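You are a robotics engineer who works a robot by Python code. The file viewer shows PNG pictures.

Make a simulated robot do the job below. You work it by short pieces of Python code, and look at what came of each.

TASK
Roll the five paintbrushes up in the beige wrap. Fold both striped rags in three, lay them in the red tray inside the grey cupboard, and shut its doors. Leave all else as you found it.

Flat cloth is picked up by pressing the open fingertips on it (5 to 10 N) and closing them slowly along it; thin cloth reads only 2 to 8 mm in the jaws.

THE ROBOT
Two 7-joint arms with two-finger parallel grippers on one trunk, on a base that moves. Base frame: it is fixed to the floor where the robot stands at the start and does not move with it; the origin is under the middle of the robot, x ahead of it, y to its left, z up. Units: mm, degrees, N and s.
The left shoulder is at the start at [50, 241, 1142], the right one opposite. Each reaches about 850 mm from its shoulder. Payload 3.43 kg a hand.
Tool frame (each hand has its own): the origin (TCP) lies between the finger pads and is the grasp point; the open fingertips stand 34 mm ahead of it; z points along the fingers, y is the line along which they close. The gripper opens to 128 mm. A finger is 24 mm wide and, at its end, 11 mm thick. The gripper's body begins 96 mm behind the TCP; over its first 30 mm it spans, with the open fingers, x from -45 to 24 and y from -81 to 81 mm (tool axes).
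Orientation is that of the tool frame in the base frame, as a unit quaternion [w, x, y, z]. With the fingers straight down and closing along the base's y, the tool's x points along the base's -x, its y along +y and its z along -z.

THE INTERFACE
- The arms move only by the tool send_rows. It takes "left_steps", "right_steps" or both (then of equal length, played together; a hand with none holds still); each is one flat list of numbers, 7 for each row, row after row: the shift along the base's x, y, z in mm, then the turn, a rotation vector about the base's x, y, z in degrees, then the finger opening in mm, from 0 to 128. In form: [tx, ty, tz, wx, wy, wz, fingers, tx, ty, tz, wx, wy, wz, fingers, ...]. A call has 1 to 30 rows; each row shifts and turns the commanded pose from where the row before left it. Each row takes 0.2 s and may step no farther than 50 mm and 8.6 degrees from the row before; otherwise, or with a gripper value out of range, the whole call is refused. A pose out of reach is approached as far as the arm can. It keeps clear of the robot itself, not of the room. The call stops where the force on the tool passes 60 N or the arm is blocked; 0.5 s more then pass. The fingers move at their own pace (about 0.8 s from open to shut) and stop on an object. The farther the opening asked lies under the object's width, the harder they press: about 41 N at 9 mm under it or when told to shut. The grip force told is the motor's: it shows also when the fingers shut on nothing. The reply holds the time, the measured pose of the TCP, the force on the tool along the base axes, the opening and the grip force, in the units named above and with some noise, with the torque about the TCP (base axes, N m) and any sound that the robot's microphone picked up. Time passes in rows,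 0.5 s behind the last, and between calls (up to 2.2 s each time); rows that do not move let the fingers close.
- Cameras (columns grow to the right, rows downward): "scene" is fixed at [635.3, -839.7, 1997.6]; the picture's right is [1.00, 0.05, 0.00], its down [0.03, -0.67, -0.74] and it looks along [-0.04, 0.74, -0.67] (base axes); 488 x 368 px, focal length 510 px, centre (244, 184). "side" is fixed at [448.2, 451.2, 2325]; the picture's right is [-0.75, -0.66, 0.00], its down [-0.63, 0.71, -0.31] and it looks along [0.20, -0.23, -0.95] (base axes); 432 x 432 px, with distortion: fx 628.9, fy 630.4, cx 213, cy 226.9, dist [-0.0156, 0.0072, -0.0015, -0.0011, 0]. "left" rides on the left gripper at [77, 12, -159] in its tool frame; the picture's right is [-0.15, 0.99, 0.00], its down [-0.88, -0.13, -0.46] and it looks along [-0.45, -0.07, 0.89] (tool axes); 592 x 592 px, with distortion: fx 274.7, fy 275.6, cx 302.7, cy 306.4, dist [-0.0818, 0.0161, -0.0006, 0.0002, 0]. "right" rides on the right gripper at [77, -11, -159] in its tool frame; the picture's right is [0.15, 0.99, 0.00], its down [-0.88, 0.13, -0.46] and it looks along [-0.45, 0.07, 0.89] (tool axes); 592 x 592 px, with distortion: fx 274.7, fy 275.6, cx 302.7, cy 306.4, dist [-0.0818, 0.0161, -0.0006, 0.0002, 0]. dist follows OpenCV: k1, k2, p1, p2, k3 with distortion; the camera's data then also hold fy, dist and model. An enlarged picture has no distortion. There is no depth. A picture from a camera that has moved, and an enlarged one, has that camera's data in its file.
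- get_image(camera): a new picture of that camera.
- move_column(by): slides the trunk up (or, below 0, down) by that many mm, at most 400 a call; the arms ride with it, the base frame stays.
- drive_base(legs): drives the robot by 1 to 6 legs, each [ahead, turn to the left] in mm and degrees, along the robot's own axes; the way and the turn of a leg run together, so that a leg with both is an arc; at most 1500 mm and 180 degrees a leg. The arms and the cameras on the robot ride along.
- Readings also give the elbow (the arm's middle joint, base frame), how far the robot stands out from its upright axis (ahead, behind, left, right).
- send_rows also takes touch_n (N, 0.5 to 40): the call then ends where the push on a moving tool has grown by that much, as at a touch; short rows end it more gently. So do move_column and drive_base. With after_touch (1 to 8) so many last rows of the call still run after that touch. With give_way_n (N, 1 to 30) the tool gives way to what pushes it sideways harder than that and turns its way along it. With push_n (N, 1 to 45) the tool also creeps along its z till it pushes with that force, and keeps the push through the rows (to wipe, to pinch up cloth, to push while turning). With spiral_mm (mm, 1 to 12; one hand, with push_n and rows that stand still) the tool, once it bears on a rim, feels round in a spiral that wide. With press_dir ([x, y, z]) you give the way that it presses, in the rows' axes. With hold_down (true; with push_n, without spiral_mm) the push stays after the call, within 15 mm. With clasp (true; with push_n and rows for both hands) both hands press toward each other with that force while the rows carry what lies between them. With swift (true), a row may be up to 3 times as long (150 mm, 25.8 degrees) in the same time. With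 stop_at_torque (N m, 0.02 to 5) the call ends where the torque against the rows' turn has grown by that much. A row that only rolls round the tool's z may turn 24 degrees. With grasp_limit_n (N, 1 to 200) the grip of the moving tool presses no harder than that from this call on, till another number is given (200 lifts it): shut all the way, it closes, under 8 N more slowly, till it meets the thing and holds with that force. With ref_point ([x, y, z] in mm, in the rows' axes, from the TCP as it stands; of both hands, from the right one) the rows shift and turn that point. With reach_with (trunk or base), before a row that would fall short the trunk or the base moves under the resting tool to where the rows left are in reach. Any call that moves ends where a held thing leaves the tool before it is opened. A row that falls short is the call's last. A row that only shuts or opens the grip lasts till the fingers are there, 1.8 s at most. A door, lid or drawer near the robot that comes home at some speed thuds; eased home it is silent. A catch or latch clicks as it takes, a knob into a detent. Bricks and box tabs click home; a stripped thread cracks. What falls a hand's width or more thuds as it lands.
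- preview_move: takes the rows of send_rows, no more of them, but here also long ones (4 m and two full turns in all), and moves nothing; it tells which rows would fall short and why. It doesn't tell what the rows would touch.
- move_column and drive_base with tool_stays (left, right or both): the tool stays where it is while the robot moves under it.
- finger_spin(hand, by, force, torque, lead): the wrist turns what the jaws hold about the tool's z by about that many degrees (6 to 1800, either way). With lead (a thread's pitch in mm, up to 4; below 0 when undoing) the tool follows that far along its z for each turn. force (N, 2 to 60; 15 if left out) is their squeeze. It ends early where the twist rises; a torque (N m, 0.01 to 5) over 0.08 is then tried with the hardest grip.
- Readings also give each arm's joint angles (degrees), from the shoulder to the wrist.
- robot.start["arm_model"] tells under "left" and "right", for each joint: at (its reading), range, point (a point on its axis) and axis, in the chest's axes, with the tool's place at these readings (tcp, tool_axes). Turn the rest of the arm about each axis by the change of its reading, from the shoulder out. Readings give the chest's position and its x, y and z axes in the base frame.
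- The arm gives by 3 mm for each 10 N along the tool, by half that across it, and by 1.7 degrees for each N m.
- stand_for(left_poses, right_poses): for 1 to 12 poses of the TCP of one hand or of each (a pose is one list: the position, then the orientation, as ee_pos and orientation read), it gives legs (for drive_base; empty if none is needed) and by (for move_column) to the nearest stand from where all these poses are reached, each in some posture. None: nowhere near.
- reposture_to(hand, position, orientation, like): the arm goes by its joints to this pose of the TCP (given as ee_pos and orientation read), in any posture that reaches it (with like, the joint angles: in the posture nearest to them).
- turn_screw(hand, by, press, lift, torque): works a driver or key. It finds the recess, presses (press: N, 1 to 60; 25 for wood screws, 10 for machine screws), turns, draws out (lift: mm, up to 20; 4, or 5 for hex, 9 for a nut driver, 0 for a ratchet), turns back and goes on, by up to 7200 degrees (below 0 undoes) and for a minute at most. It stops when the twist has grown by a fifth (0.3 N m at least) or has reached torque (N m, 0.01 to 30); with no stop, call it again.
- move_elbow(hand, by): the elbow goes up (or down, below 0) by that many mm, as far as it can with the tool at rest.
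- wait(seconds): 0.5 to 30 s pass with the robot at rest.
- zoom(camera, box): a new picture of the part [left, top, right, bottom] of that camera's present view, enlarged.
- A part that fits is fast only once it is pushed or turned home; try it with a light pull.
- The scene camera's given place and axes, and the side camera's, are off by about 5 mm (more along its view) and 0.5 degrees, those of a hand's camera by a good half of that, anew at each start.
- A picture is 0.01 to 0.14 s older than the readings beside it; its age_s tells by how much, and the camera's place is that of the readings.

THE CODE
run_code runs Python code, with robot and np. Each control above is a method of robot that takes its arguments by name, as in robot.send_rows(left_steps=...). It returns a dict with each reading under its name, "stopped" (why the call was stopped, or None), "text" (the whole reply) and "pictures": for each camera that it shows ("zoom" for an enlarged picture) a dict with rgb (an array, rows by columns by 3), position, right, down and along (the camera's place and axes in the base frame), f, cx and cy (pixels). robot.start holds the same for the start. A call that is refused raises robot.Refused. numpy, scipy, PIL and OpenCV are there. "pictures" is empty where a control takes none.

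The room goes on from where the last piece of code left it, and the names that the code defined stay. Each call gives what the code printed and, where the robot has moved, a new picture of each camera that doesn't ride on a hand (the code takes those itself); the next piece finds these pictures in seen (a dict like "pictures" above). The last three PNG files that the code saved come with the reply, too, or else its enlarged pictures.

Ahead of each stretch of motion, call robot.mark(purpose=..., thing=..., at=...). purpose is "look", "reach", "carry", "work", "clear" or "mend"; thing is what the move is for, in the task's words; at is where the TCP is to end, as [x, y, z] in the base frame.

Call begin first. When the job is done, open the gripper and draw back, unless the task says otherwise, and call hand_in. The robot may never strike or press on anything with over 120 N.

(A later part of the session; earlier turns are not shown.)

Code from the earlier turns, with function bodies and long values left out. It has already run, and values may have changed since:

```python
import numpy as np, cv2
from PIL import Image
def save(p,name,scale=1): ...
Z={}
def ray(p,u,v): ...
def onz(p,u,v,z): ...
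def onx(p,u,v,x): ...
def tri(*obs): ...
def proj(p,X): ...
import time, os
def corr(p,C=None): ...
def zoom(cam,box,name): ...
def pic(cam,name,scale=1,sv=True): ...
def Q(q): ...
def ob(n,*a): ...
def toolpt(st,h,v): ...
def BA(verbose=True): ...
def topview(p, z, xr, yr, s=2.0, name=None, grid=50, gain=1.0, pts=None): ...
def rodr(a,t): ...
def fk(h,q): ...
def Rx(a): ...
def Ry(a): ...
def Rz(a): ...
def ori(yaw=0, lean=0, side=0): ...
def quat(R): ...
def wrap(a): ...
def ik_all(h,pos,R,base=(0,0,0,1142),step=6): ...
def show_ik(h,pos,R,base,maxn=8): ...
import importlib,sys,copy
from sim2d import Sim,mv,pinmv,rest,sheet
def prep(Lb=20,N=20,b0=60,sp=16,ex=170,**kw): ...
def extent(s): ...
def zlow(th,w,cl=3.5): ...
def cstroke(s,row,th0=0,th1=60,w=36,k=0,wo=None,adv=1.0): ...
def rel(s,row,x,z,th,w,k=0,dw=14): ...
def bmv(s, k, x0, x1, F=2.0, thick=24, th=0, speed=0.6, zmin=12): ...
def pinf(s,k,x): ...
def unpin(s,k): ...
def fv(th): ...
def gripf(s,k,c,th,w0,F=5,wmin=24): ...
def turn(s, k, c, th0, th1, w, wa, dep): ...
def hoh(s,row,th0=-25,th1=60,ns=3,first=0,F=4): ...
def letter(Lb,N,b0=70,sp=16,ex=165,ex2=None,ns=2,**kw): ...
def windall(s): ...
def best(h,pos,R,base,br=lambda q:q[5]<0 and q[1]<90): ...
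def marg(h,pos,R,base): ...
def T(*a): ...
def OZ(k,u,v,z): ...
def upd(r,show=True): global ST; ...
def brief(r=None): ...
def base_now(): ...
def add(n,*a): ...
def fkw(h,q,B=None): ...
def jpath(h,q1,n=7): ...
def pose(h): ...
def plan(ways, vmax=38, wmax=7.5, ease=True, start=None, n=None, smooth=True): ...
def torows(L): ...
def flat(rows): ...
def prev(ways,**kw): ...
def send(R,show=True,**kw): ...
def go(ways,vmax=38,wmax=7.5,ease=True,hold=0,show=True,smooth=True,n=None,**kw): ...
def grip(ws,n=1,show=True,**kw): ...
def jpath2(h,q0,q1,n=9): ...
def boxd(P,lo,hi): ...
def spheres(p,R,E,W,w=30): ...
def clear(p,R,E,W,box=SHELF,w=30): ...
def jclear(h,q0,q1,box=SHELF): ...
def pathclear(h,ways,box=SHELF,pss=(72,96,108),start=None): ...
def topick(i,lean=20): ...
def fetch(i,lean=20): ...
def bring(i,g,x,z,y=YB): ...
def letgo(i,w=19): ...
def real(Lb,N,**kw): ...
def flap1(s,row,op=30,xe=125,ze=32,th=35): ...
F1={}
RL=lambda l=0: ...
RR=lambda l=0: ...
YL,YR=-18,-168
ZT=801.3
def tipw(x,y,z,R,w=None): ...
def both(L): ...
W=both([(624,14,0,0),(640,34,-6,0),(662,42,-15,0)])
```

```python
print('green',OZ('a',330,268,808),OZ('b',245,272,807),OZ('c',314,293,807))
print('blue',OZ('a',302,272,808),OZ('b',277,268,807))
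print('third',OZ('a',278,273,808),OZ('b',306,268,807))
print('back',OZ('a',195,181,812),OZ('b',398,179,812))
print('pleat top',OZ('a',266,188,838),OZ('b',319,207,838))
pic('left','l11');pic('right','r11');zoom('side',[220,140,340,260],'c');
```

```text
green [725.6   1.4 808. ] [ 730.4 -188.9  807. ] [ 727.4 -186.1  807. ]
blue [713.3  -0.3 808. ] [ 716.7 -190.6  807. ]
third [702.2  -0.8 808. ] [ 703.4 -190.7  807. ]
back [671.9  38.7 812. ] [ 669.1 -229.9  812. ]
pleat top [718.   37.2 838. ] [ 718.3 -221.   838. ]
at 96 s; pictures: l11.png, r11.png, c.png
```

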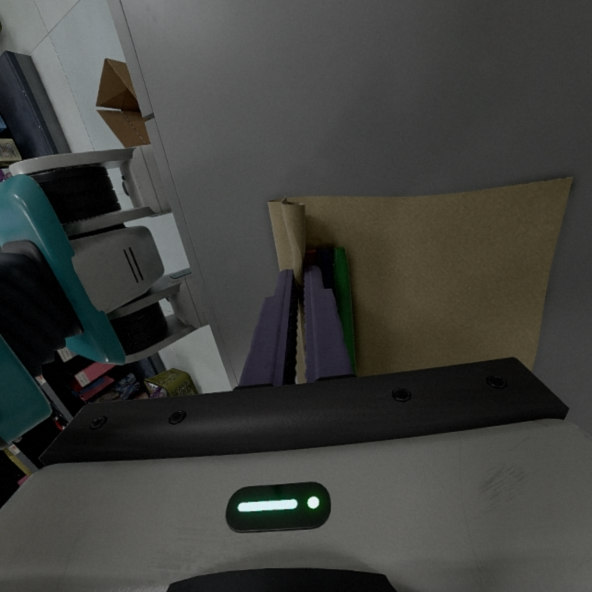

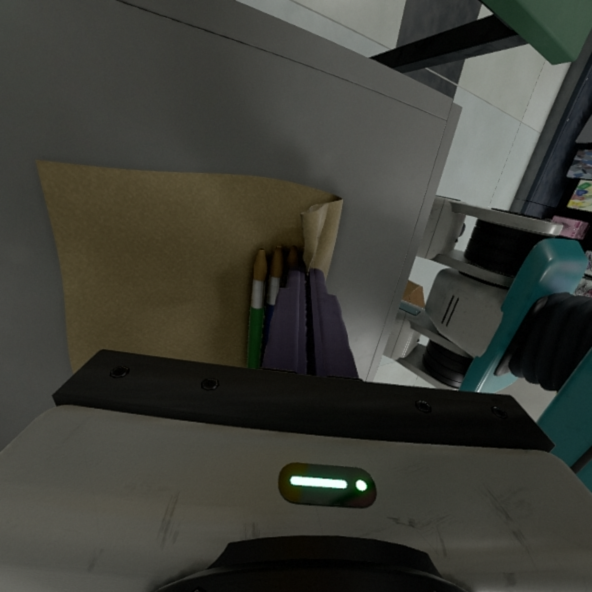

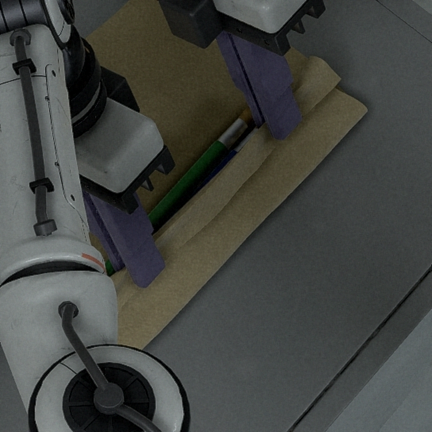

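```python
print('far',OZ('l11',573,178,802),OZ('r11',38,160,802))
def upto(Lb,N):
    s=real(Lb,N);op=45;c=5+op/2
    xs=np.arange(s.n)*s.h;s.x[1:2*s.n:2]+=3*np.exp(-((xs-27)/9)**2)
    s.hand(0,(c,3),0,op);s.tele(0);mv(s,0,[(c,3,0,op),(c,0,0,op-3),(44,0,0,4),(44,0,0,-4)],speed=.5)
    mv(s,0,[(44,0,0,-4),(45,14,0,-4),(61,34,6,-4),(83,42,15,-4),(105,39,23,-4),(124,32,28,-4)]);return s
rows=[];U={}
for Lb,N in((12,24),(18,24),(24,24),(16,29)):
    U[Lb]=upto(Lb,N)
    for xe in(128,145):
        s=copy.deepcopy(U[Lb]);row=[s.draw('now',120)]
        mv(s,0,[(124,32,28,-4),(xe,25,22,-4)]);row.append(s.draw('pull',120))
        mv(s,0,[(xe,25,22,-4),(xe+5,23,10,14)]);row.append(s.draw('open',120))
        mv(s,0,[(xe+5,23,10,14),(xe+25,19,0,14)]);row.append(s.draw('w1',120))
        mv(s,0,[(xe+25,19,0,14),(xe+60,17,0,14),(xe+70,50,0,14)]);s.away(0);rest(s);row.append(s.draw('wiped',120));rows.append(row);F1[Lb,xe]=s
Image.fromarray(sheet(rows)).save('sim.png')
```

```text
far [855.6  38.  802. ] [ 854.4 -235.5  802. ]
at 96 s; pictures: sim.png
```

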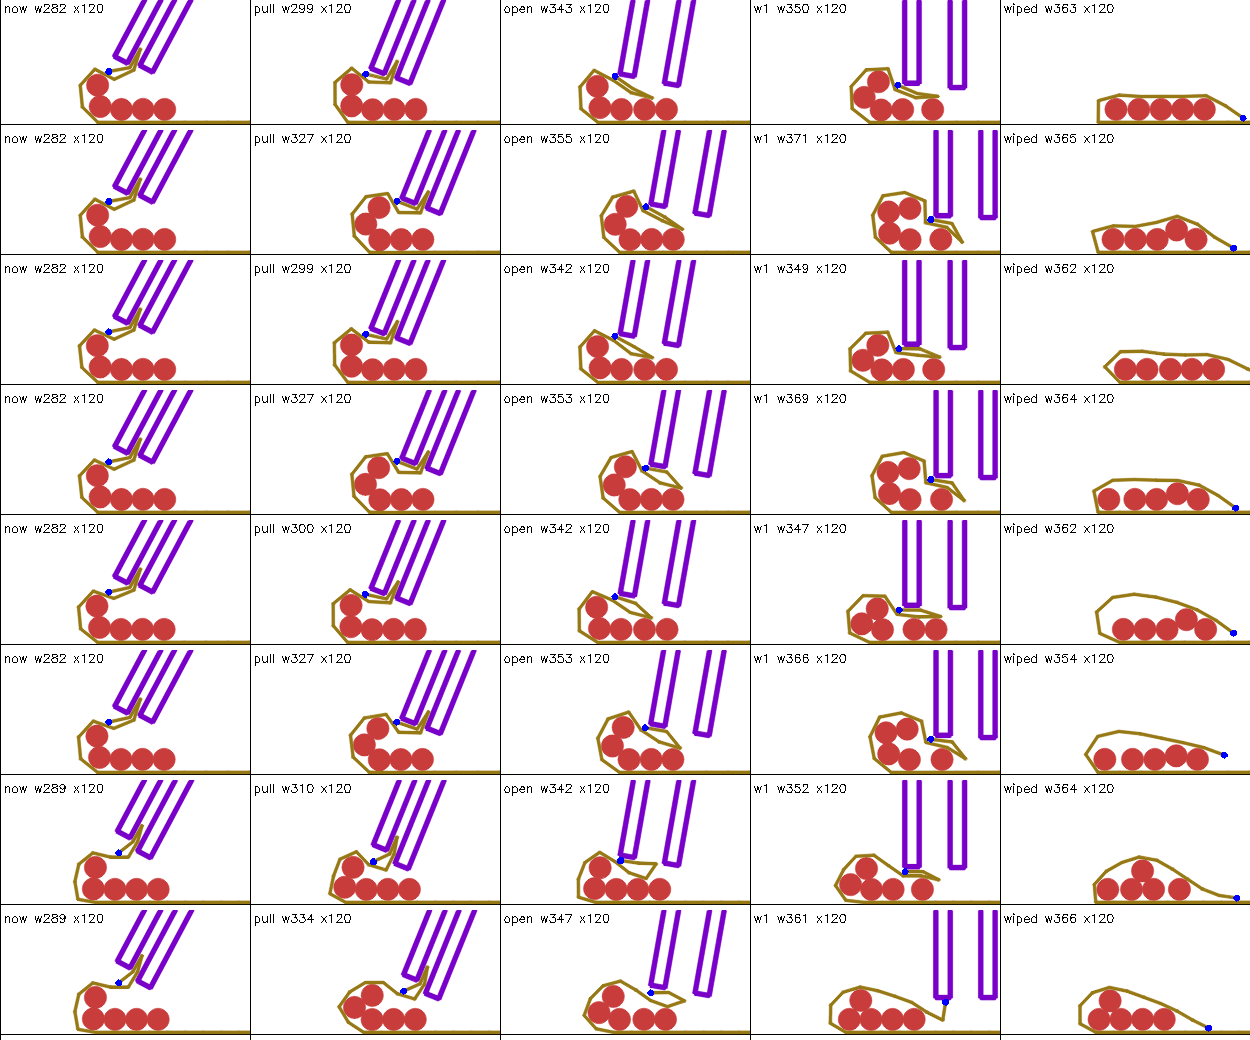

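```python
r=go(both([(724,25,-21,0)]),vmax=6,wmax=3)
zoom('left',[170,130,470,400],'a');zoom('right',[140,130,440,400],'b');zoom('scene',[262,300,342,368],'c');
```

```text
left [738.6, -17.2, 857.8] F [-3.4, 0.3, 0.4] w 6.8 g 9.3 q [81, 0, -100, 46, 105, -92, -46] E [605.0, 177.0, 1148.0]
right [734.4, -167.2, 857.9] F [-1.8, 0.2, 0.3] w 2.0 g 40.9 q [69, 17, -76, 62, 84, -103, -45] E [589.0, -358.0, 1099.0]
base [252.6, -46.9, 0.5] chest [251.2, -48.3, 1201.0] t 97.7
at 98 s; pictures: scene, side, a.png, b.png, c.png
```

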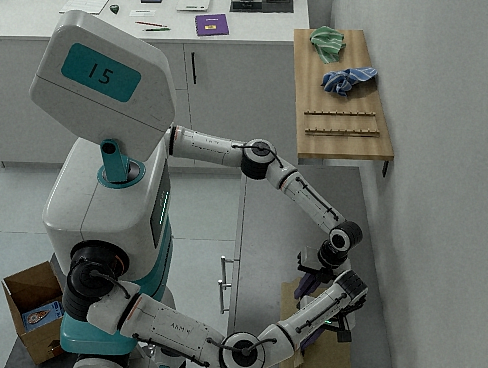

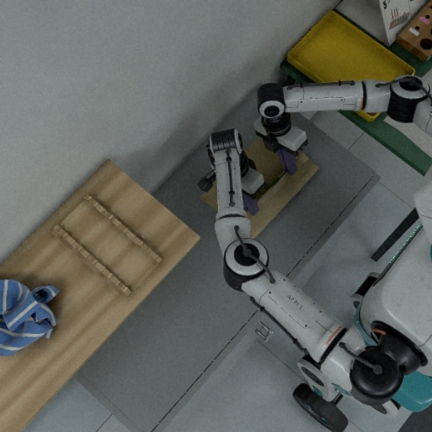

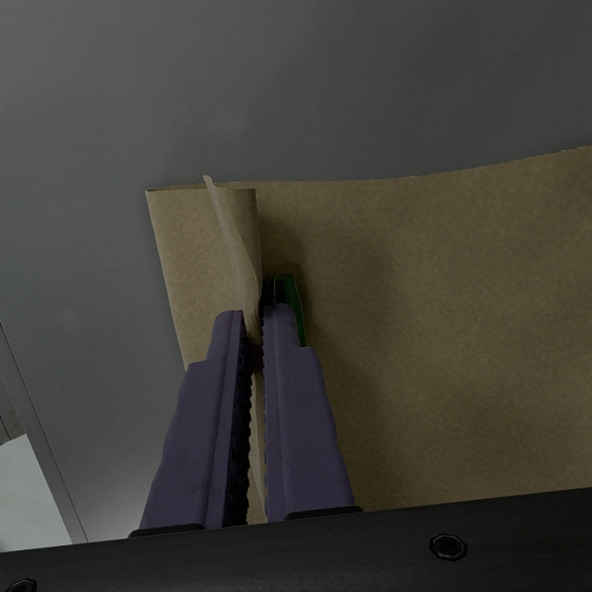

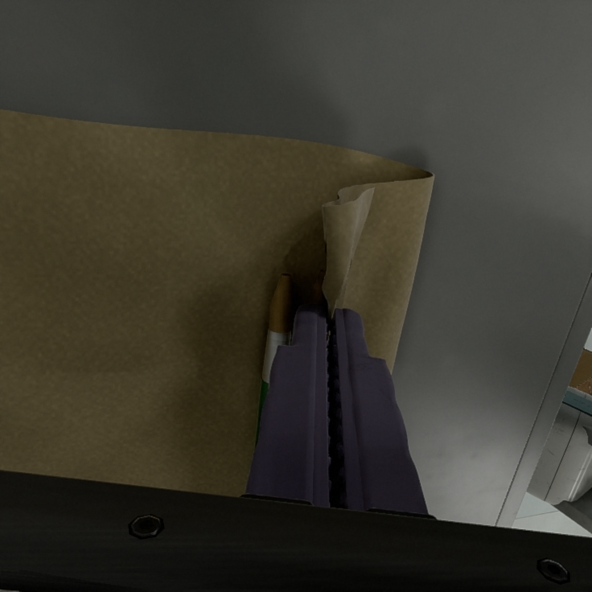

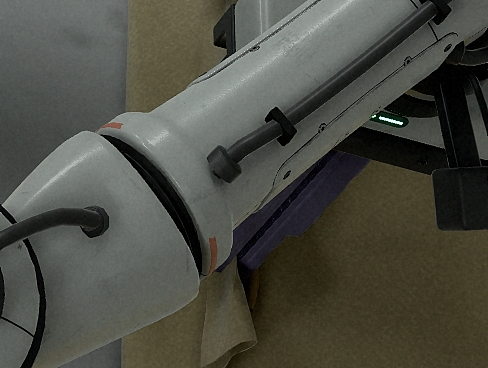

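```python
print('green',OZ('a',283,277,808),OZ('b',286,274,807));print('back',OZ('a',147,190,808),OZ('b',433,175,808))
def nowstate(Lb,N,**kw):
    # flat row, flap pinched at s=44 : build by replay with freely rolling brushes placed in a row
    s=Sim(L=287,Lb=Lb,N=N,R=6,bx=(104,116.5,129,141.5,154),mu_b=0.9,**kw);rest(s,10);op=45;c=5+op/2
    xs=np.arange(s.n)*s.h;s.x[1:2*s.n:2]+=3*np.exp(-((xs-27)/9)**2)
    s.hand(0,(c,3),0,op);s.tele(0);mv(s,0,[(c,3,0,op),(c,0,0,op-3),(44,0,0,4),(44,0,0,-4)],speed=.5)
    mv(s,0,[(44,0,0,-4),(50,30,0,-4),(85,58,10,-4),(125,48,23,-4),(152,25,21,-4)]);return s
rows=[];U={};TK={}
for Lb,N,mt in((12,24,.5),(18,24,.8),(24,24,.4),(16,29,.5)):
    U[Lb]=nowstate(Lb,N,mu_t=mt)
    for xo,xb in((192,174),(200,168)):
        s=copy.deepcopy(U[Lb]);row=[s.draw('now',150)]
        mv(s,0,[(152,25,21,-4),(xo-8,21,12,-4),(xo,12,8,-4),(xo,4,5,-4)]);row.append(s.draw('down',150))
        mv(s,0,[(xo,4,5,-4),(xb,3.5,5,-4)]);row.append(s.draw('tuck',150))
        mv(s,0,[(xb,3.5,5,-4),(xb+5,3.5,5,10)]);row.append(s.draw('open',150))
        mv(s,0,[(xb+5,3.5,5,10),(xb+12,50,5,10)]);s.away(0);rest(s);row.append(s.draw('up',150));rows.append(row);TK[Lb,xo]=s
Image.fromarray(sheet(rows)).save('sim.png')
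```

```text
green [732.7   0.6 808. ] [ 738.  -188.6  807. ]
back [678.6  39.2 808. ] [ 680.3 -232.5  808. ]
at 98 s; pictures: sim.png
```

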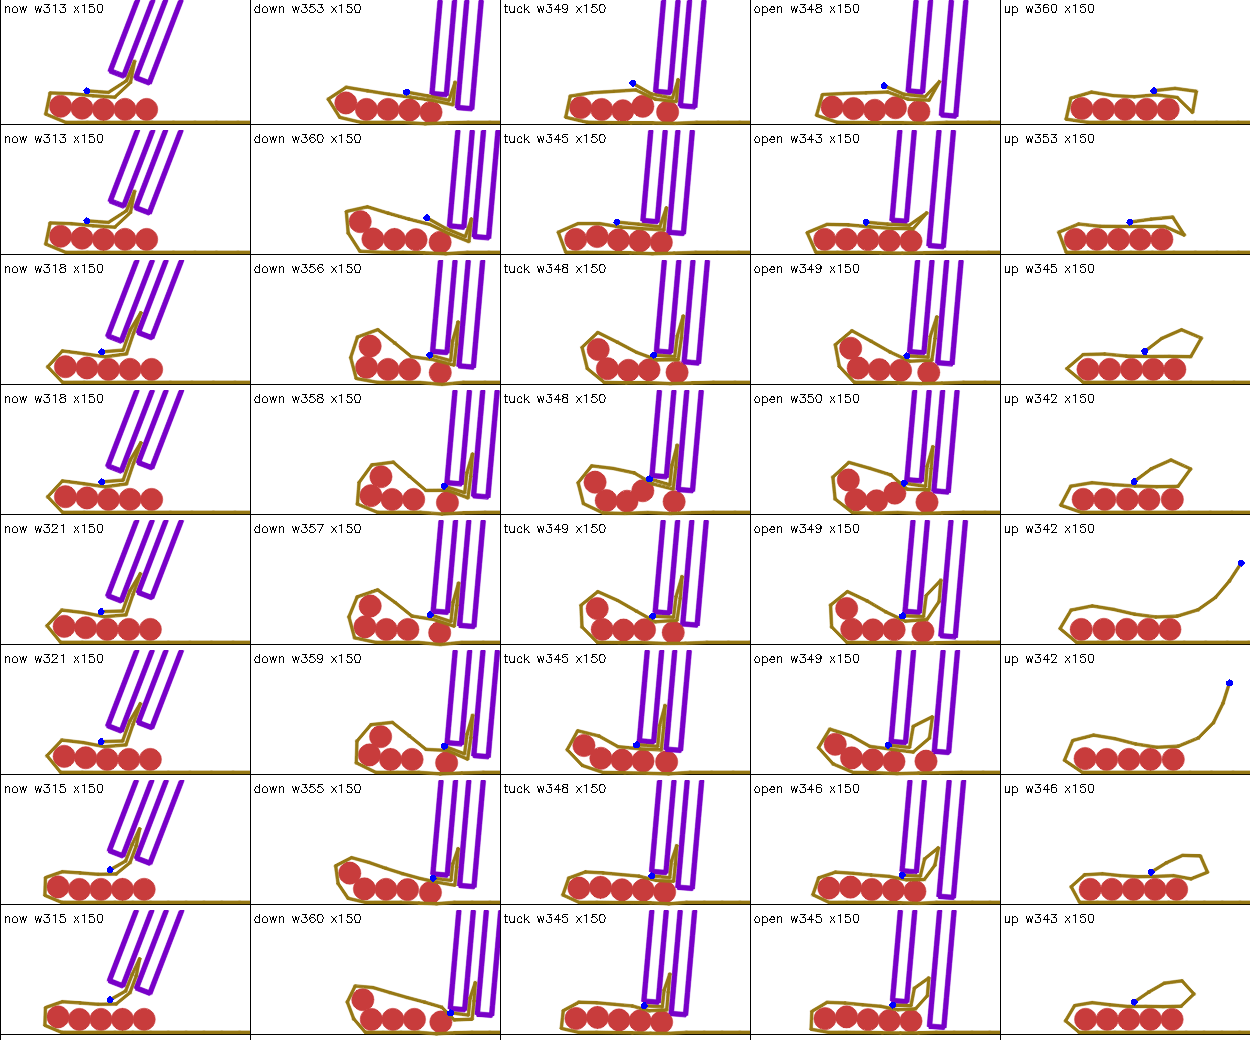

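```python
def nowstate(Lb,N,**kw):
    s=Sim(L=287,Lb=Lb,N=N,R=6,bx=(111,123.3,135.6,148,160.3),**kw);rest(s,10);op=45;c=5+op/2
    xs=np.arange(s.n)*s.h;s.x[1:2*s.n:2]+=3*np.exp(-((xs-27)/9)**2)
    s.hand(0,(c,3),0,op);s.tele(0);mv(s,0,[(c,3,0,op),(c,0,0,op-3),(44,0,0,4),(44,0,0,-4)],speed=.5)
    mv(s,0,[(44,0,0,-4),(50,30,0,-4),(85,58,10,-4),(125,50,23,-4),(152,25,21,-4)],speed=.9);return s
def net(s):
    c=s.discs().mean(0);d=s.cloth()-c;a=np.unwrap(np.arctan2(d[:,1],d[:,0]));C=s.cloth()
    return int(np.degrees(a[-1]-a[0])),int(np.degrees(a.max()-a.min())),int(np.ptp(C[:,0]))
def release(s,x=152,z=25,th=21,wipe=True):
    if wipe: mv(s,0,[(x,z,th,-4),(x+3,23,8,14),(x+22,20,0,14),(x+50,18,0,14),(x+60,45,0,14)],speed=.9)
    else: mv(s,0,[(x,z,th,-4),(x+2,z,th,20),(x+15,60,th,20)],speed=.9)
    s.away(0);rest(s)
def fold2(s,row,op=40,extra=0,zt=None):
    C=s.cloth();xe=C[-1,0];c=xe-5-op/2;xs=C[:,0].copy();m=np.arange(s.n)>s.n/2
    s.x[1:2*s.n:2]+=m*3*np.exp(-((xs-c)/9)**2)
    xi=c-op/2+2
    s.hand(0,(c,3),0,op);s.tele(0);mv(s,0,[(c,3,0,op),(c,0,0,op-3),(xi,0,0,4),(xi,0,0,-4)],speed=.5)
    d=s.discs();xg=d[:,0].max();Lt=xi-xg;top=d[:,1].max()+6;zt=zt or top+10
    xend=xg-(Lt-top-14)-extra
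    mv(s,0,[(xi,0,0,-4),(xi-Lt*.15,Lt*.42,-5,-4),(xg+Lt*.3,Lt*.8,-15,-4),(xg-Lt*.25,Lt*.72,-25,-4),(xend,zt,-30,-4)],speed=.9);row.append(s.draw('f2'))
    mv(s,0,[(xend,zt,-30,-4),(xend-3,zt-3,-15,14),(xend-22,zt-8,0,14),(xend-50,10,0,14),(xend-60,40,0,14)],speed=.9);s.away(0);rest(s);row.append(s.draw('f2 '+str(net(s))))
def squeeze(s,row,w=38,th=10):
    a,b,h=extent(s);xa=a-3;xb=s.discs()[:,0].max()+22;wo=xb-xa
    s.hand(0,((xa+xb)/2,45),th,wo);s.tele(0)
    mv(s,0,[((xa+xb)/2,45,th,wo),((xa+xb)/2,zlow(th,wo),th,wo),(xa+3+w/2,zlow(th,w),th,w)],speed=.7);row.append(s.draw('sq'))
    mv(s,0,[(xa+3+w/2,zlow(th,w),th,w),(xa+3+w/2,zlow(th,w),th,w+10),(xa+3+w/2+6,45,th,w+10)],speed=.9);s.away(0);rest(s);row.append(s.draw('sq'))
def broll(s,row,L=60,F=1.0,zmin=12):
    d=np.sort(s.discs()[:,0]);up=bmv(s,0,d[0]+4,d[0]+4+L,F=F,zmin=zmin);up();row.append(s.draw(str(net(s))))
PAR=[(12,24,.5,.9),(18,24,.7,1.1),(22,24,.5,.7),(16,29,.5,1.0)]
U=[nowstate(Lb,N,mu_t=mt,mu_b=mb) for Lb,N,mt,mb in PAR]
rows=[]
for u in U:
    s=copy.deepcopy(u);row=[];release(s,wipe=False);row.append(s.draw('A'));fold2(s,row);broll(s,row,50);broll(s,row,40);rows.append(row)
for u in U:
    s=copy.deepcopy(u);row=[];release(s);row.append(s.draw('A2'));fold2(s,row);broll(s,row,50);broll(s,row,40);rows.append(row)
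Image.fromarray(sheet(rows)).save('sim.png')
rows=[];s_old=[]
for u in U:
  for th in(0,15):
    s=copy.deepcopy(u);row=[];s.kf=1.5;release(s);squeeze(s,row,th=th);s.kf=.6;fold2(s,row);broll(s,row,50,zmin=26);rows.append(row)
Image.fromarray(sheet(rows)).save('sim2.png')
```

```text
at 98 s; pictures: sim.png, sim2.png
```

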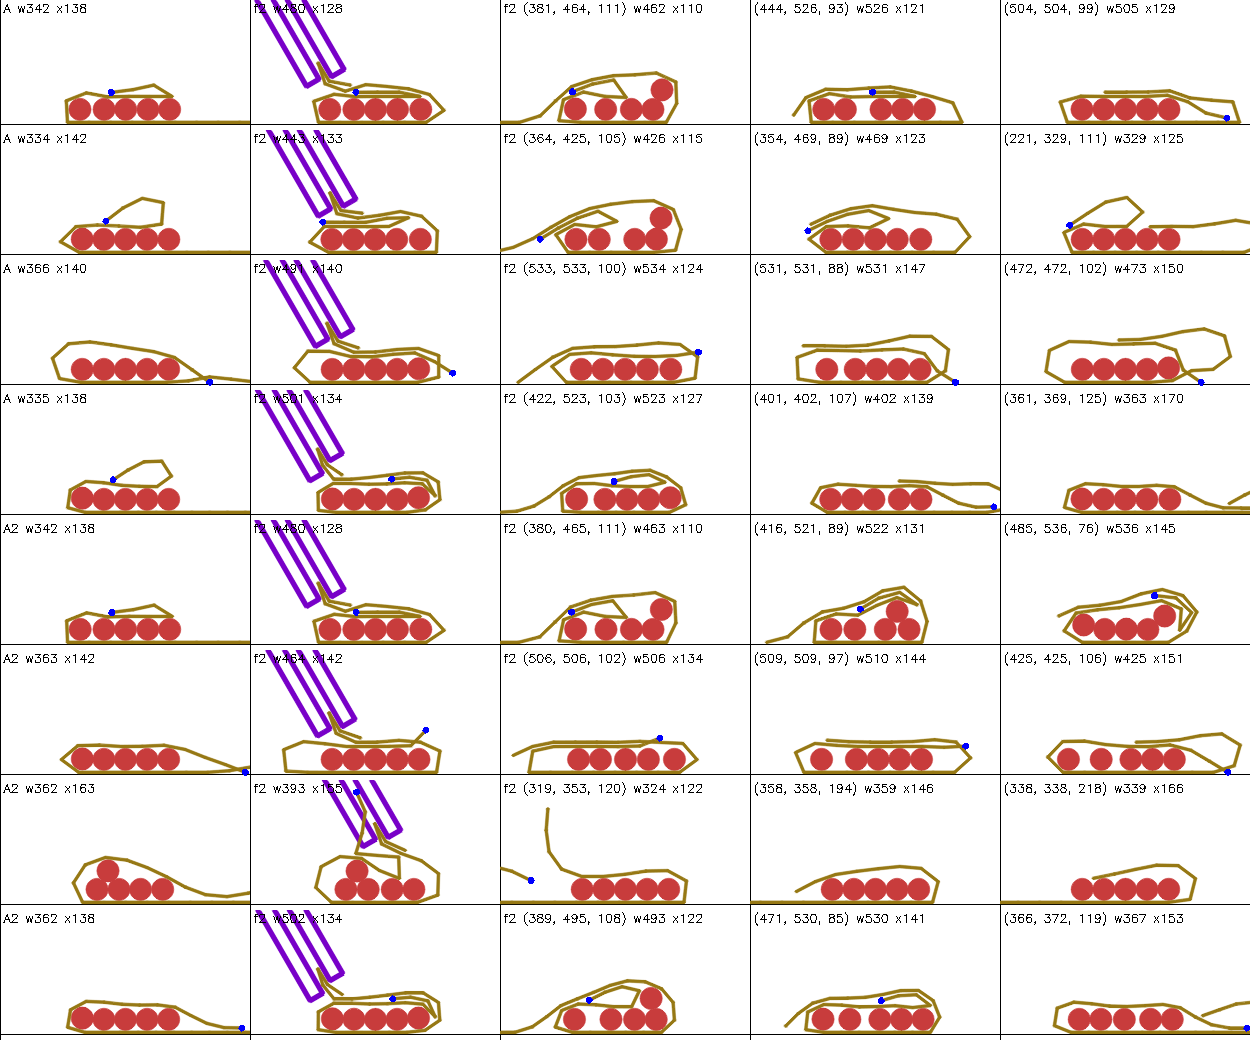

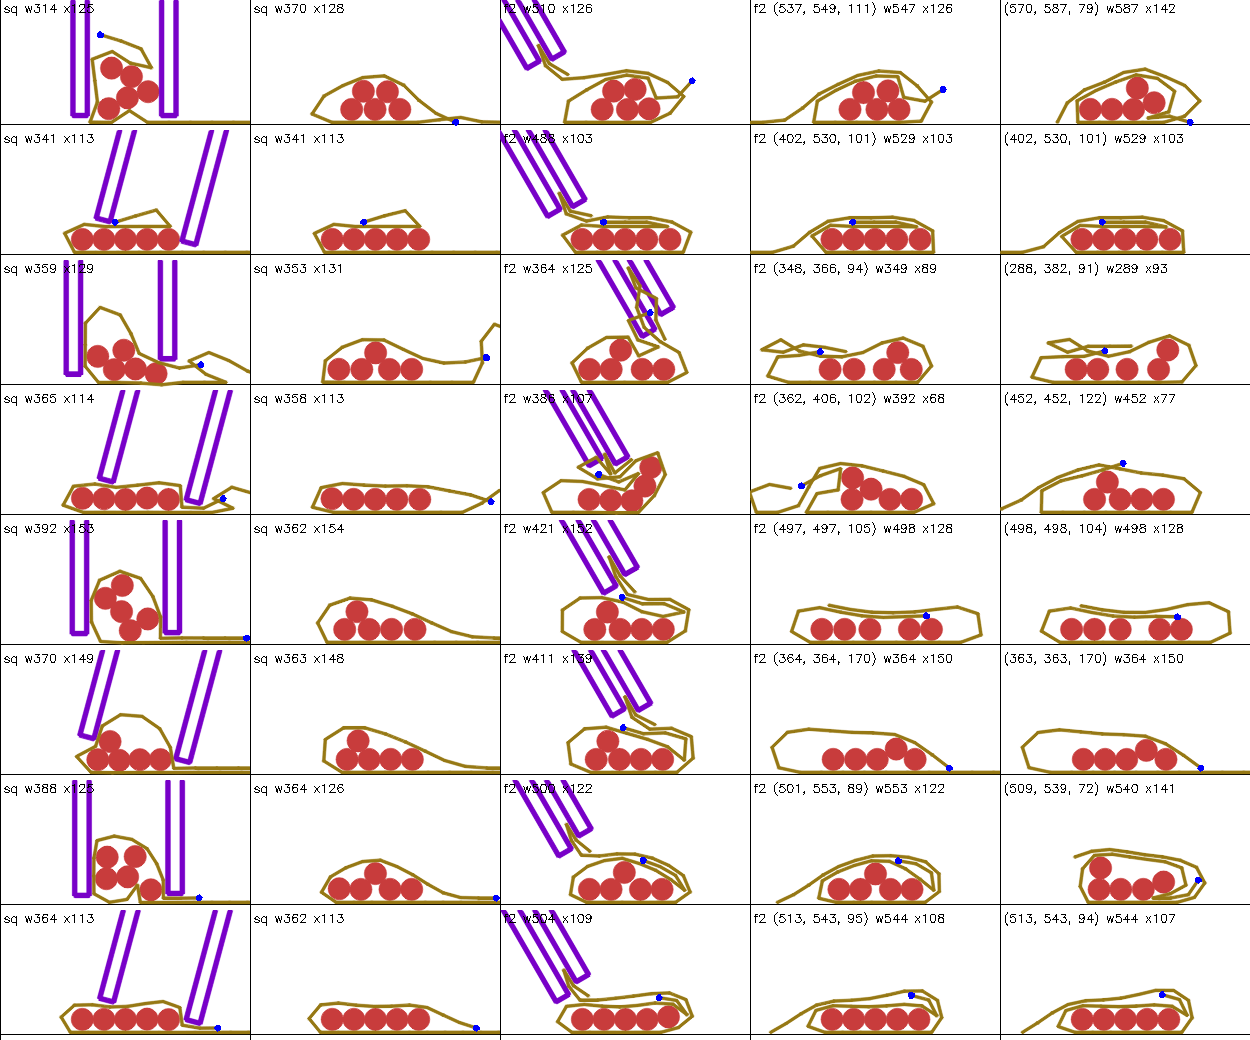

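```python
def release(s,x=152,z=25,th=21,zw=17.5):
    mv(s,0,[(x,z,th,-4),(x-4,22,8,-4),(x-2,21,3,14),(x+18,zw,0,14),(x+48,zw-3,0,14),(x+58,45,0,14)],speed=.9);s.away(0);rest(s)
def pinch2(s,op=36):
    C=s.cloth();xe=C[-1,0];c=xe-5-op/2;xs=C[:,0].copy();m=np.arange(s.n)>s.n/2
    s.x[1:2*s.n:2]+=m*3*np.exp(-((xs-c)/9)**2);xi=c-op/2+2
    s.hand(0,(c,3),0,op);s.tele(0);mv(s,0,[(c,3,0,op),(c,0,0,op-3),(xi,0,0,4),(xi,0,0,-4)],speed=.5);return xi
def fold2(s,row,extra=0):
    xi=pinch2(s);d=s.discs();xg=d[:,0].max();Lt=xi-xg;top=d[:,1].max()+6
    xend=xg-(Lt-top-12)-extra
    mv(s,0,[(xi,0,0,-4),(xi-Lt*.15,Lt*.45,-5,-4),(xg+Lt*.3,Lt*.85,-15,-4),(xg-Lt*.3,Lt*.8,-25,-4),(xend,top+16,-30,-4)],speed=.9);row.append(s.draw('f2'))
    mv(s,0,[(xend,top+16,-30,-4),(xend-3,top+5,-15,14),(xend-22,12,0,14),(xend-45,7,0,14),(xend-60,40,0,14)],speed=.9);s.away(0);rest(s);row.append(s.draw('f2 '+str(net(s))))
def liftlay(s,row,w=40,H=65,th=0,z0=3.5):
    d=s.discs();C=s.cloth();xa=d[:,0].min()-6-16;xb=C[:,0].max()+5;wo=xb-xa;c=(xa+xb)/2;c2=d[:,0].mean();kf=s.kf;s.kf=1.5
    s.hand(0,(c,45),0,wo);s.tele(0)
    mv(s,0,[(c,45,0,wo),(c,z0,0,wo),(c2,z0,0,w-4)],speed=.7);row.append(s.draw('grip'))
    mv(s,0,[(c2,z0,0,w-4),(c2+30,H,th,w-4)],speed=.9);rest(s,15);row.append(s.draw('lift',H=130,sc=1.1))
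    mv(s,0,[(c2+30,H,th,w-4),(c2,H*.55,th,w-4),(c2-35,12,0,w-4),(c2-50,6,0,w-4)],speed=.9);row.append(s.draw('lay'))
    mv(s,0,[(c2-50,6,0,w-4),(c2-50,6,0,w+14),(c2-50,60,0,w+14)],speed=.9);s.away(0);rest(s);s.kf=kf;row.append(s.draw('end '+str(net(s))))
rows=[];t0=time.time();S2={}
for i,u in enumerate(U):
    s0=copy.deepcopy(u);release(s0)
    for ex in(10,40):
        s=copy.deepcopy(s0);row=[s.draw('rel')];fold2(s,row,ex);S2[i,ex]=copy.deepcopy(s);liftlay(s,row);rows.append([cv2.resize(x,None,fx=.85,fy=.85) for x in row])
Image.fromarray(sheet(rows)).save('sim.png');print(time.time()-t0)
```

```text
19.64090323448181
at 98 s; pictures: sim.png
```

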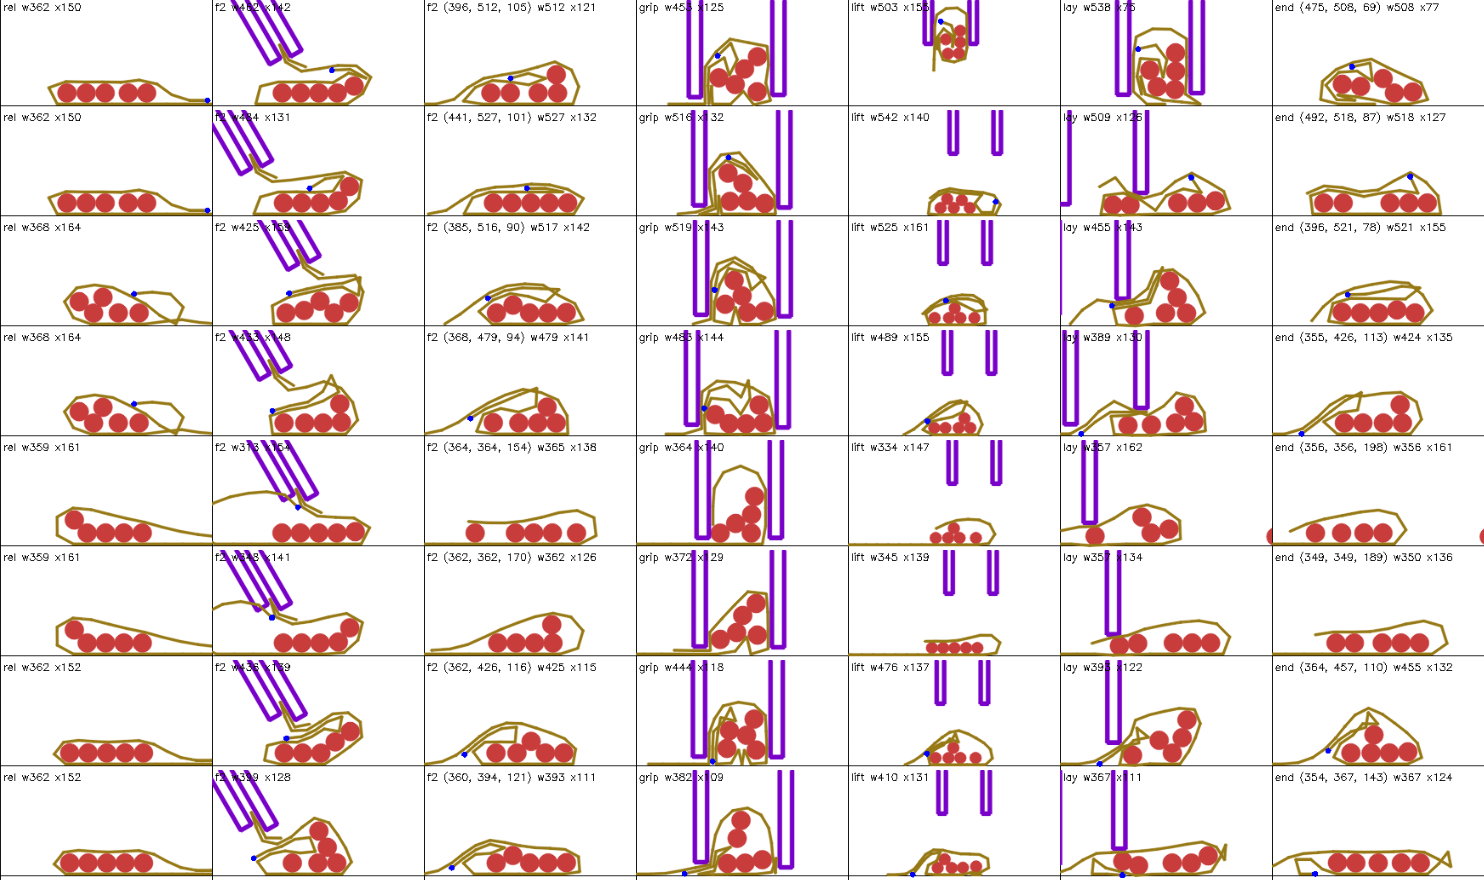

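```python
def rollback(s,row,L=46,zp=13.5):
    mv(s,0,[(152,25,21,-4),(166,22,8,-4),(168,18,0,-4),(168,zp,0,-4),(168-L,zp,0,-4)],speed=.8);row.append(s.draw('back'));return 168-L
def rel2(s,row,x,z0=13.5,zw=21):
    mv(s,0,[(x,z0,0,-4),(x,zw,0,-4),(x,zw,0,16),(x+30,zw-1,0,16),(x+50,zw-3,0,16),(x+58,45,0,16)],speed=.9);s.away(0);rest(s);row.append(s.draw('rel'))
def fold2(s,row,extra=0,op=30):
    xi=pinch2(s,op);d=s.discs();xg=d[:,0].max();Lt=xi-xg;top=d[:,1].max()+6
    xend=xg-(Lt-top-12)-extra
    mv(s,0,[(xi,0,0,-4),(xi-Lt*.15,Lt*.45,-5,-4),(xg+Lt*.3,Lt*.85,-15,-4),(xg-Lt*.3,Lt*.85,-25,-4),(xend+12,top+30,-30,-4),(xend,top+8,-30,-4)],speed=.9);row.append(s.draw('f2'))
    mv(s,0,[(xend,top+8,-30,-4),(xend-1,top+3,-15,14),(xend-15,12,0,14),(xend-35,9,0,14),(xend-50,40,0,14)],speed=.9);s.away(0);rest(s);row.append(s.draw('f2 '+str(net(s))))
rows=[];t0=time.time();S2={}
for i,u in enumerate(U):
    for L in(46,66):
        s=copy.deepcopy(u);row=[];x=rollback(s,row,L);rel2(s,row,x);fold2(s,row,0);S2[i,L]=copy.deepcopy(s)
        broll(s,row,50);broll(s,row,45);broll(s,row,30)
        rows.append([cv2.resize(x,None,fx=.85,fy=.85) for x in row])
Image.fromarray(sheet(rows)).save('sim.png');print(time.time()-t0)
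```

```text
43.98323726654053
at 98 s; pictures: sim.png
```

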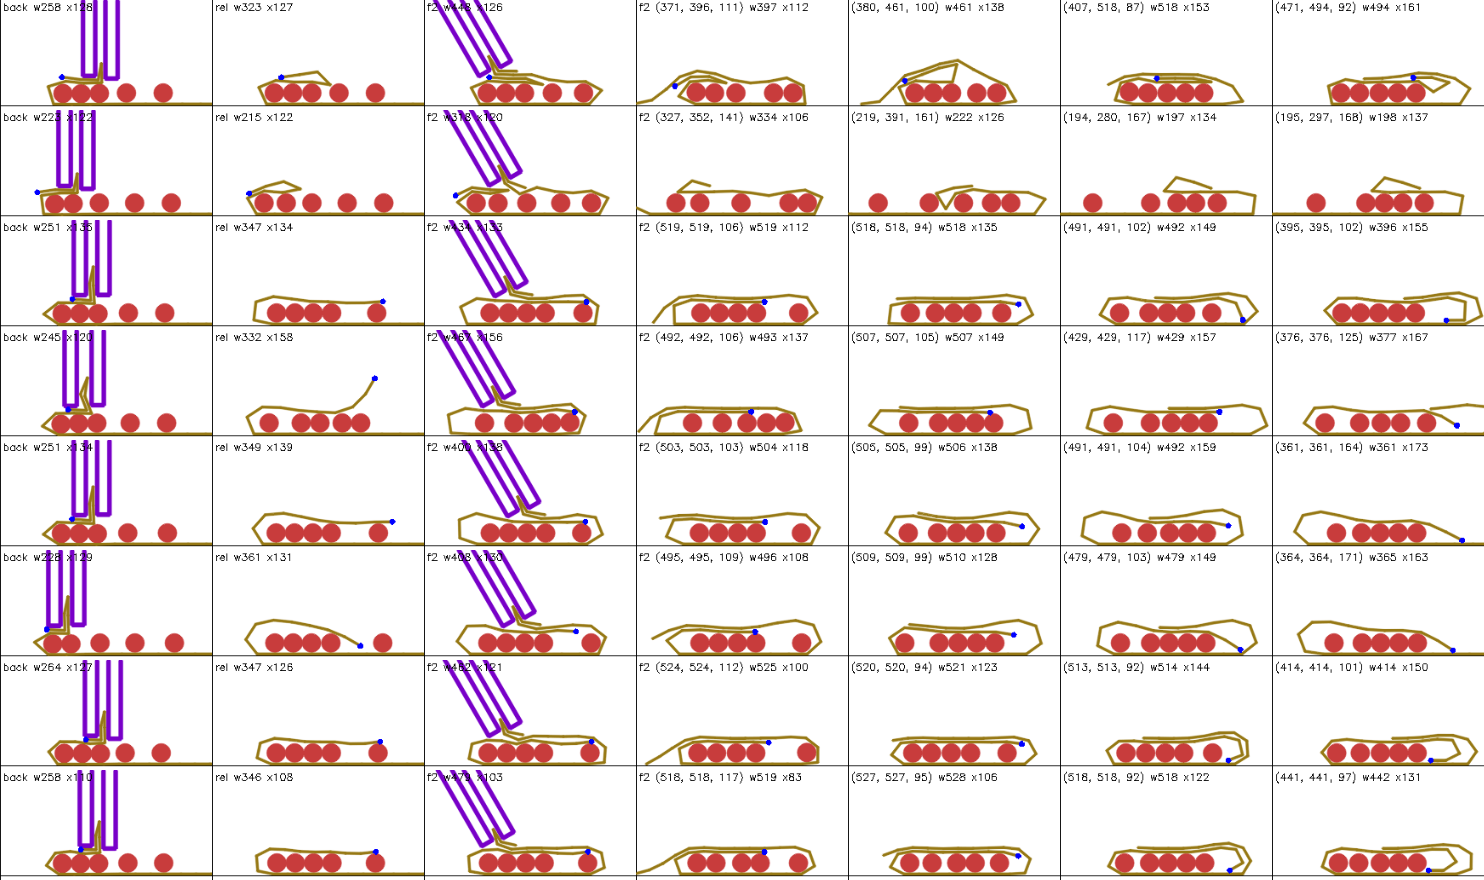

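```python
def pile(Lb,N,s0=88,g=12.3,**kw):
    s=Sim(L=287,Lb=Lb,N=N,R=6,bx=(s0,s0+g,s0+2*g,s0+g/2,s0+1.5*g),**kw);h=np.sqrt(144-g*g/4)
    s.x[2*s.n+7]+=h;s.x[2*s.n+9]+=h;rest(s,15);return s
def f1(s,row,op=30,s0=88,dx=0):
    c=5+op/2;xs=np.arange(s.n)*s.h;s.x[1:2*s.n:2]+=3*np.exp(-((xs-c)/9)**2);xi=5+op-2
    s.hand(0,(c,3),0,op);s.tele(0);mv(s,0,[(c,3,0,op),(c,0,0,op-3),(xi,0,0,4),(xi,0,0,-4)],speed=.5)
    Lf=s0-xi;xe=s0+(Lf-32)+dx
    mv(s,0,[(xi,0,0,-4),(xi+8,Lf*.5,3,-4),(s0-15,Lf*.85,15,-4),(s0+5,Lf*.85,25,-4),(xe,33,28,-4)],speed=.9);row.append(s.draw('f1'))
    mv(s,0,[(xe,33,28,-4),(xe+3,31,15,14),(xe+22,26,0,14),(xe+36,14,0,14),(xe+50,45,0,14)],speed=.9);s.away(0);rest(s);row.append(s.draw('f1'))
def f2(s,row,op=30,extra=0):
    xi=pinch2(s,op);d=s.discs();xg=d[:,0].max();Lt=xi-xg;top=d[:,1].max()+9
    xend=xg-(Lt-top-10)-extra
    mv(s,0,[(xi,0,0,-4),(xi-Lt*.15,Lt*.45,-5,-4),(xg+Lt*.3,Lt*.85,-15,-4),(xg-Lt*.3,Lt*.85,-25,-4),(xend+14,top+30,-30,-4),(xend,top,-30,-4),(xend+8,8,-20,-4)],speed=.9);row.append(s.draw('f2'))
    xend+=8
    mv(s,0,[(xend,8,-20,-4),(xend-3,8,-5,14),(xend-35,7,0,14),(xend-50,40,0,14)],speed=.9);s.away(0);rest(s);row.append(s.draw('f2 '+str(net(s))))
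rows=[];t0=time.time();S3={}
for i,(Lb,N,mt,mb) in enumerate(PAR):
    s0=pile(Lb,N,mu_t=mt,mu_b=mb,mu_c=mt+.2);r0=[];f1(s0,r0)
    for ex in(0,15):
        s=copy.deepcopy(s0);row=list(r0);f2(s,row,extra=ex);S3[i,ex]=copy.deepcopy(s);liftlay(s,row,w=38,H=75)
        rows.append([cv2.resize(x,None,fx=.75,fy=.75) for x in row])
Image.fromarray(sheet(rows)).save('sim.png');print(time.time()-t0)
```

```text
37.50256276130676
at 98 s; pictures: sim.png
```

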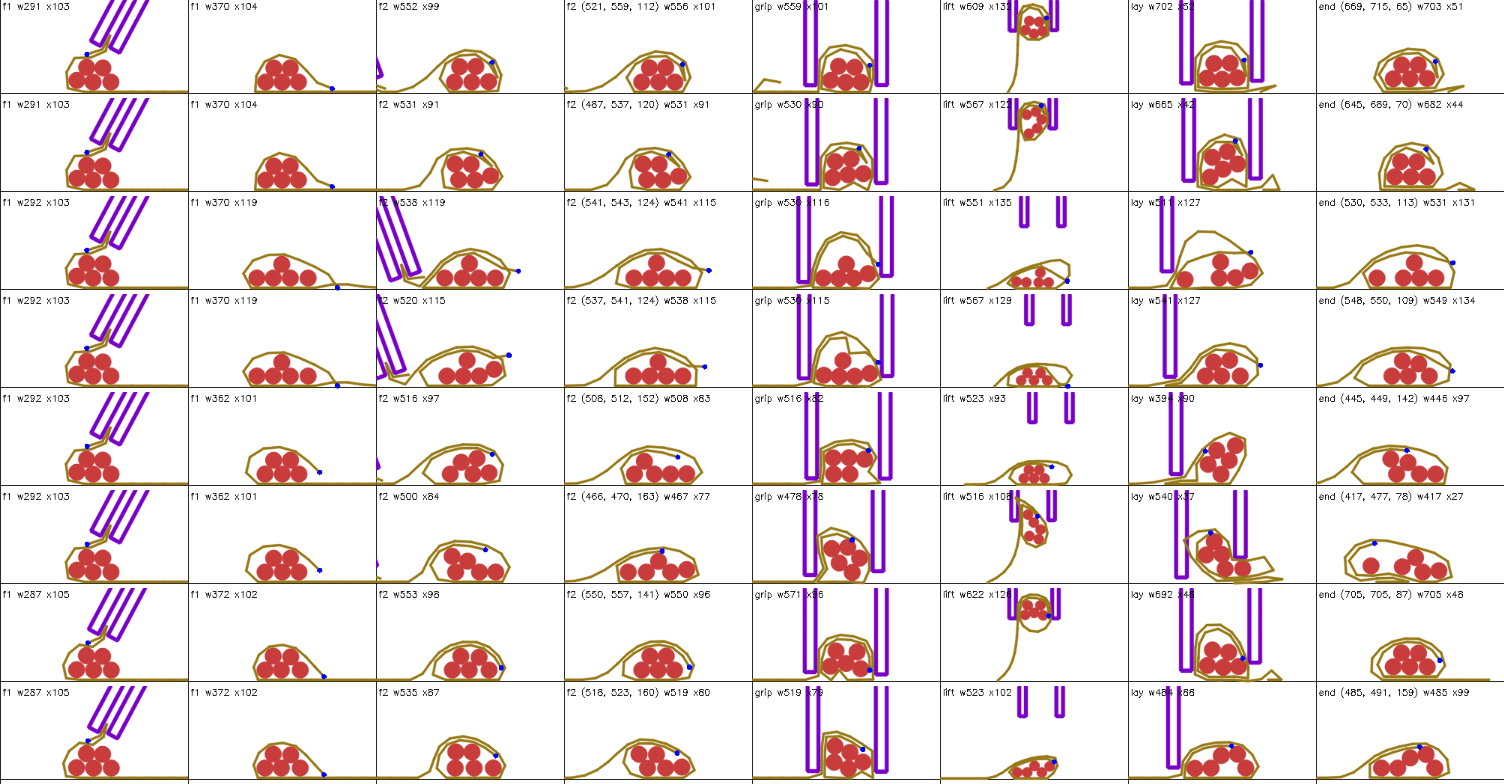

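```python
robot.mark(purpose='work',thing='beige wrap',at=[800,YL,862])
W=both([(760,26,-12,0),(800,26,0,0)]);prev(W)
r=go(W,vmax=8,wmax=3)
pic('left','l12');pic('right','r12');zoom('scene',[272,280,372,368],'c');
```

```text
preview 4 rows: every row is in reach
left [801.5, -18.6, 862.1] F [-1.5, -0.8, -0.1] w 6.8 g 9.2 q [84, 4, -102, 57, 92, -77, -37] E [608.0, 201.0, 1167.0]
right [798.9, -168.8, 861.7] F [-0.5, 0.5, 0.3] w 2.0 g 41.0 q [71, 21, -78, 71, 72, -89, -42] E [585.0, -382.0, 1109.0]
base [252.6, -46.9, 0.5] chest [251.2, -48.3, 1201.0] t 100.7
at 101 s; pictures: scene, side, l12.png, r12.png, c.png
```

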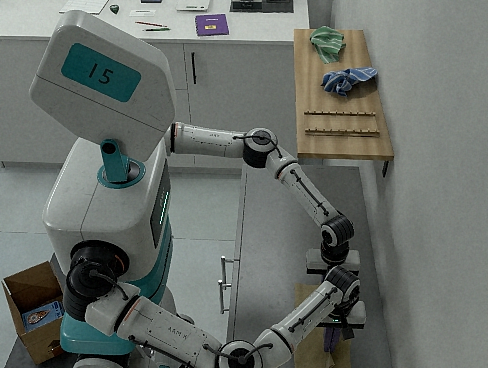

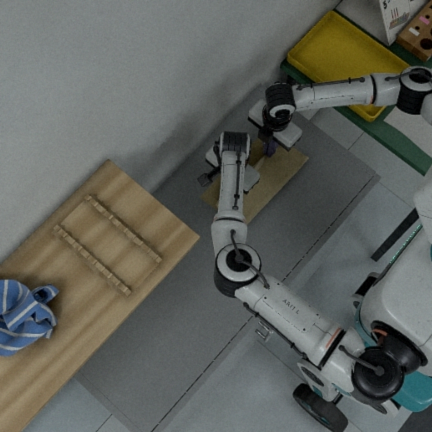

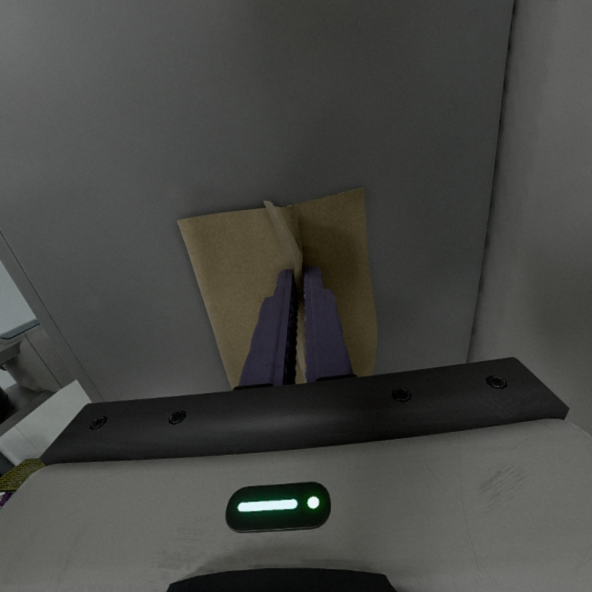

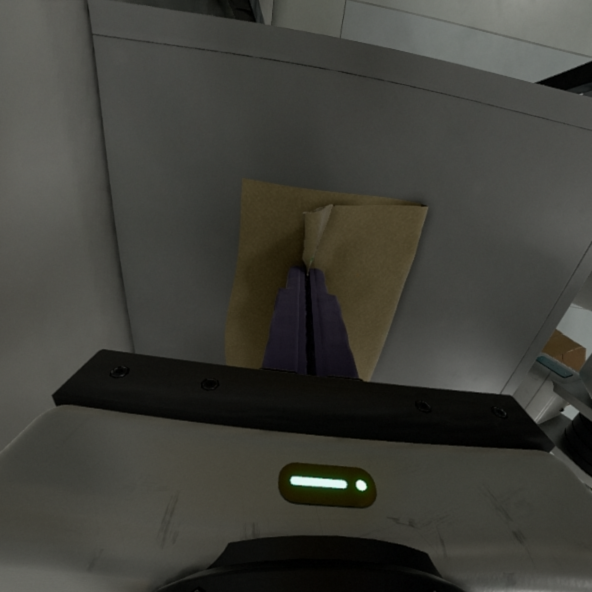

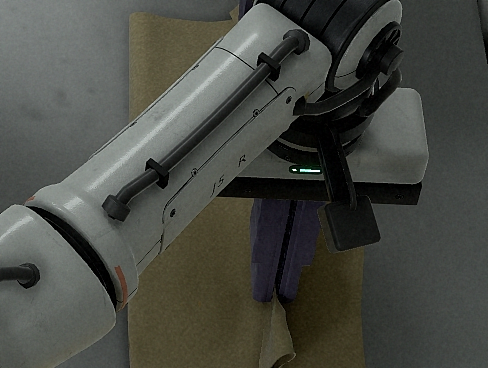

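```python
print('back',OZ('l12',178,220,808),OZ('r12',427,206,808),OZ('c',129,300,810))
print('far',OZ('l12',364,187,802),OZ('r12',243,179,802),OZ('c',366,250,802))
zoom('right',[280,170,440,260],'a');zoom('left',[165,170,325,260],'b');
```

```text
back [715.8  37.5 808. ] [ 719.9 -237.2  808. ] [ 713.5 -173.5  810. ]
far [856.1  38.7 802. ] [ 856.8 -234.7  802. ] [ 861.4 -127.1  802. ]
at 101 s; pictures: a.png, b.png
```

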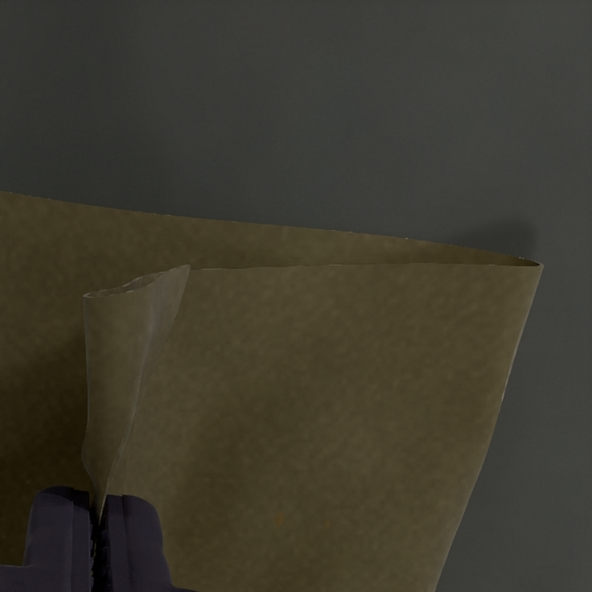

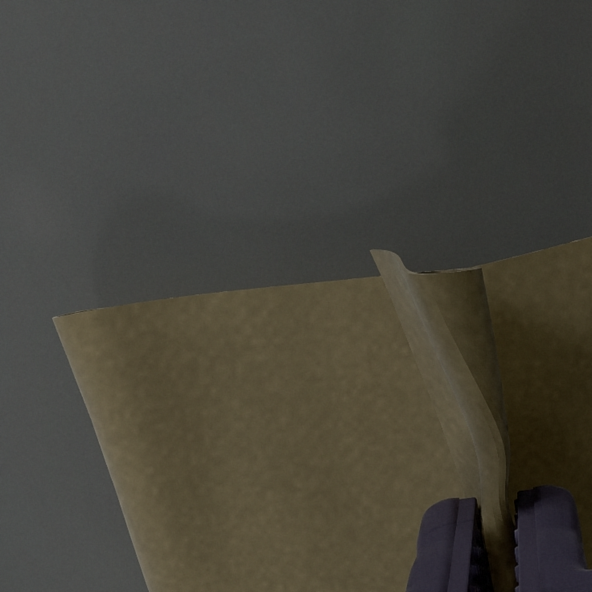

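```python
print(OZ('a',280,520,812),OZ('a',328,522,812))
robot.mark(purpose='mend',thing='beige wrap',at=[617,YL,838])
W=both([(810,27,0,0),(792,60,0,0),(737,90,0,0),(672,74,0,0),(630,32,0,0),(617,3,0,0)]);prev(W)
r=go(W,vmax=[8,18,22,22,18,10])
pic('left','l13');pic('right','r13');
```

```text
[ 759.6 -177.2  812. ] [ 748.9 -178.4  812. ]
preview 9 rows: every row is in reach
left [618.4, -18.1, 837.0] F [-2.0, 0.3, 0.8] w 6.8 g 9.1 q [85, 16, -109, 105, 80, -72, 0] E [600.0, 265.0, 1171.0]
right [615.4, -167.3, 837.4] F [1.7, 0.2, 0.8] w 2.0 g 41.0 q [61, 37, -82, 116, 65, -91, -12] E [534.0, -456.0, 1078.0]
base [252.6, -46.9, 0.5] chest [251.2, -48.3, 1201.7] t 104.7
at 105 s; pictures: scene, side, l13.png, r13.png
```

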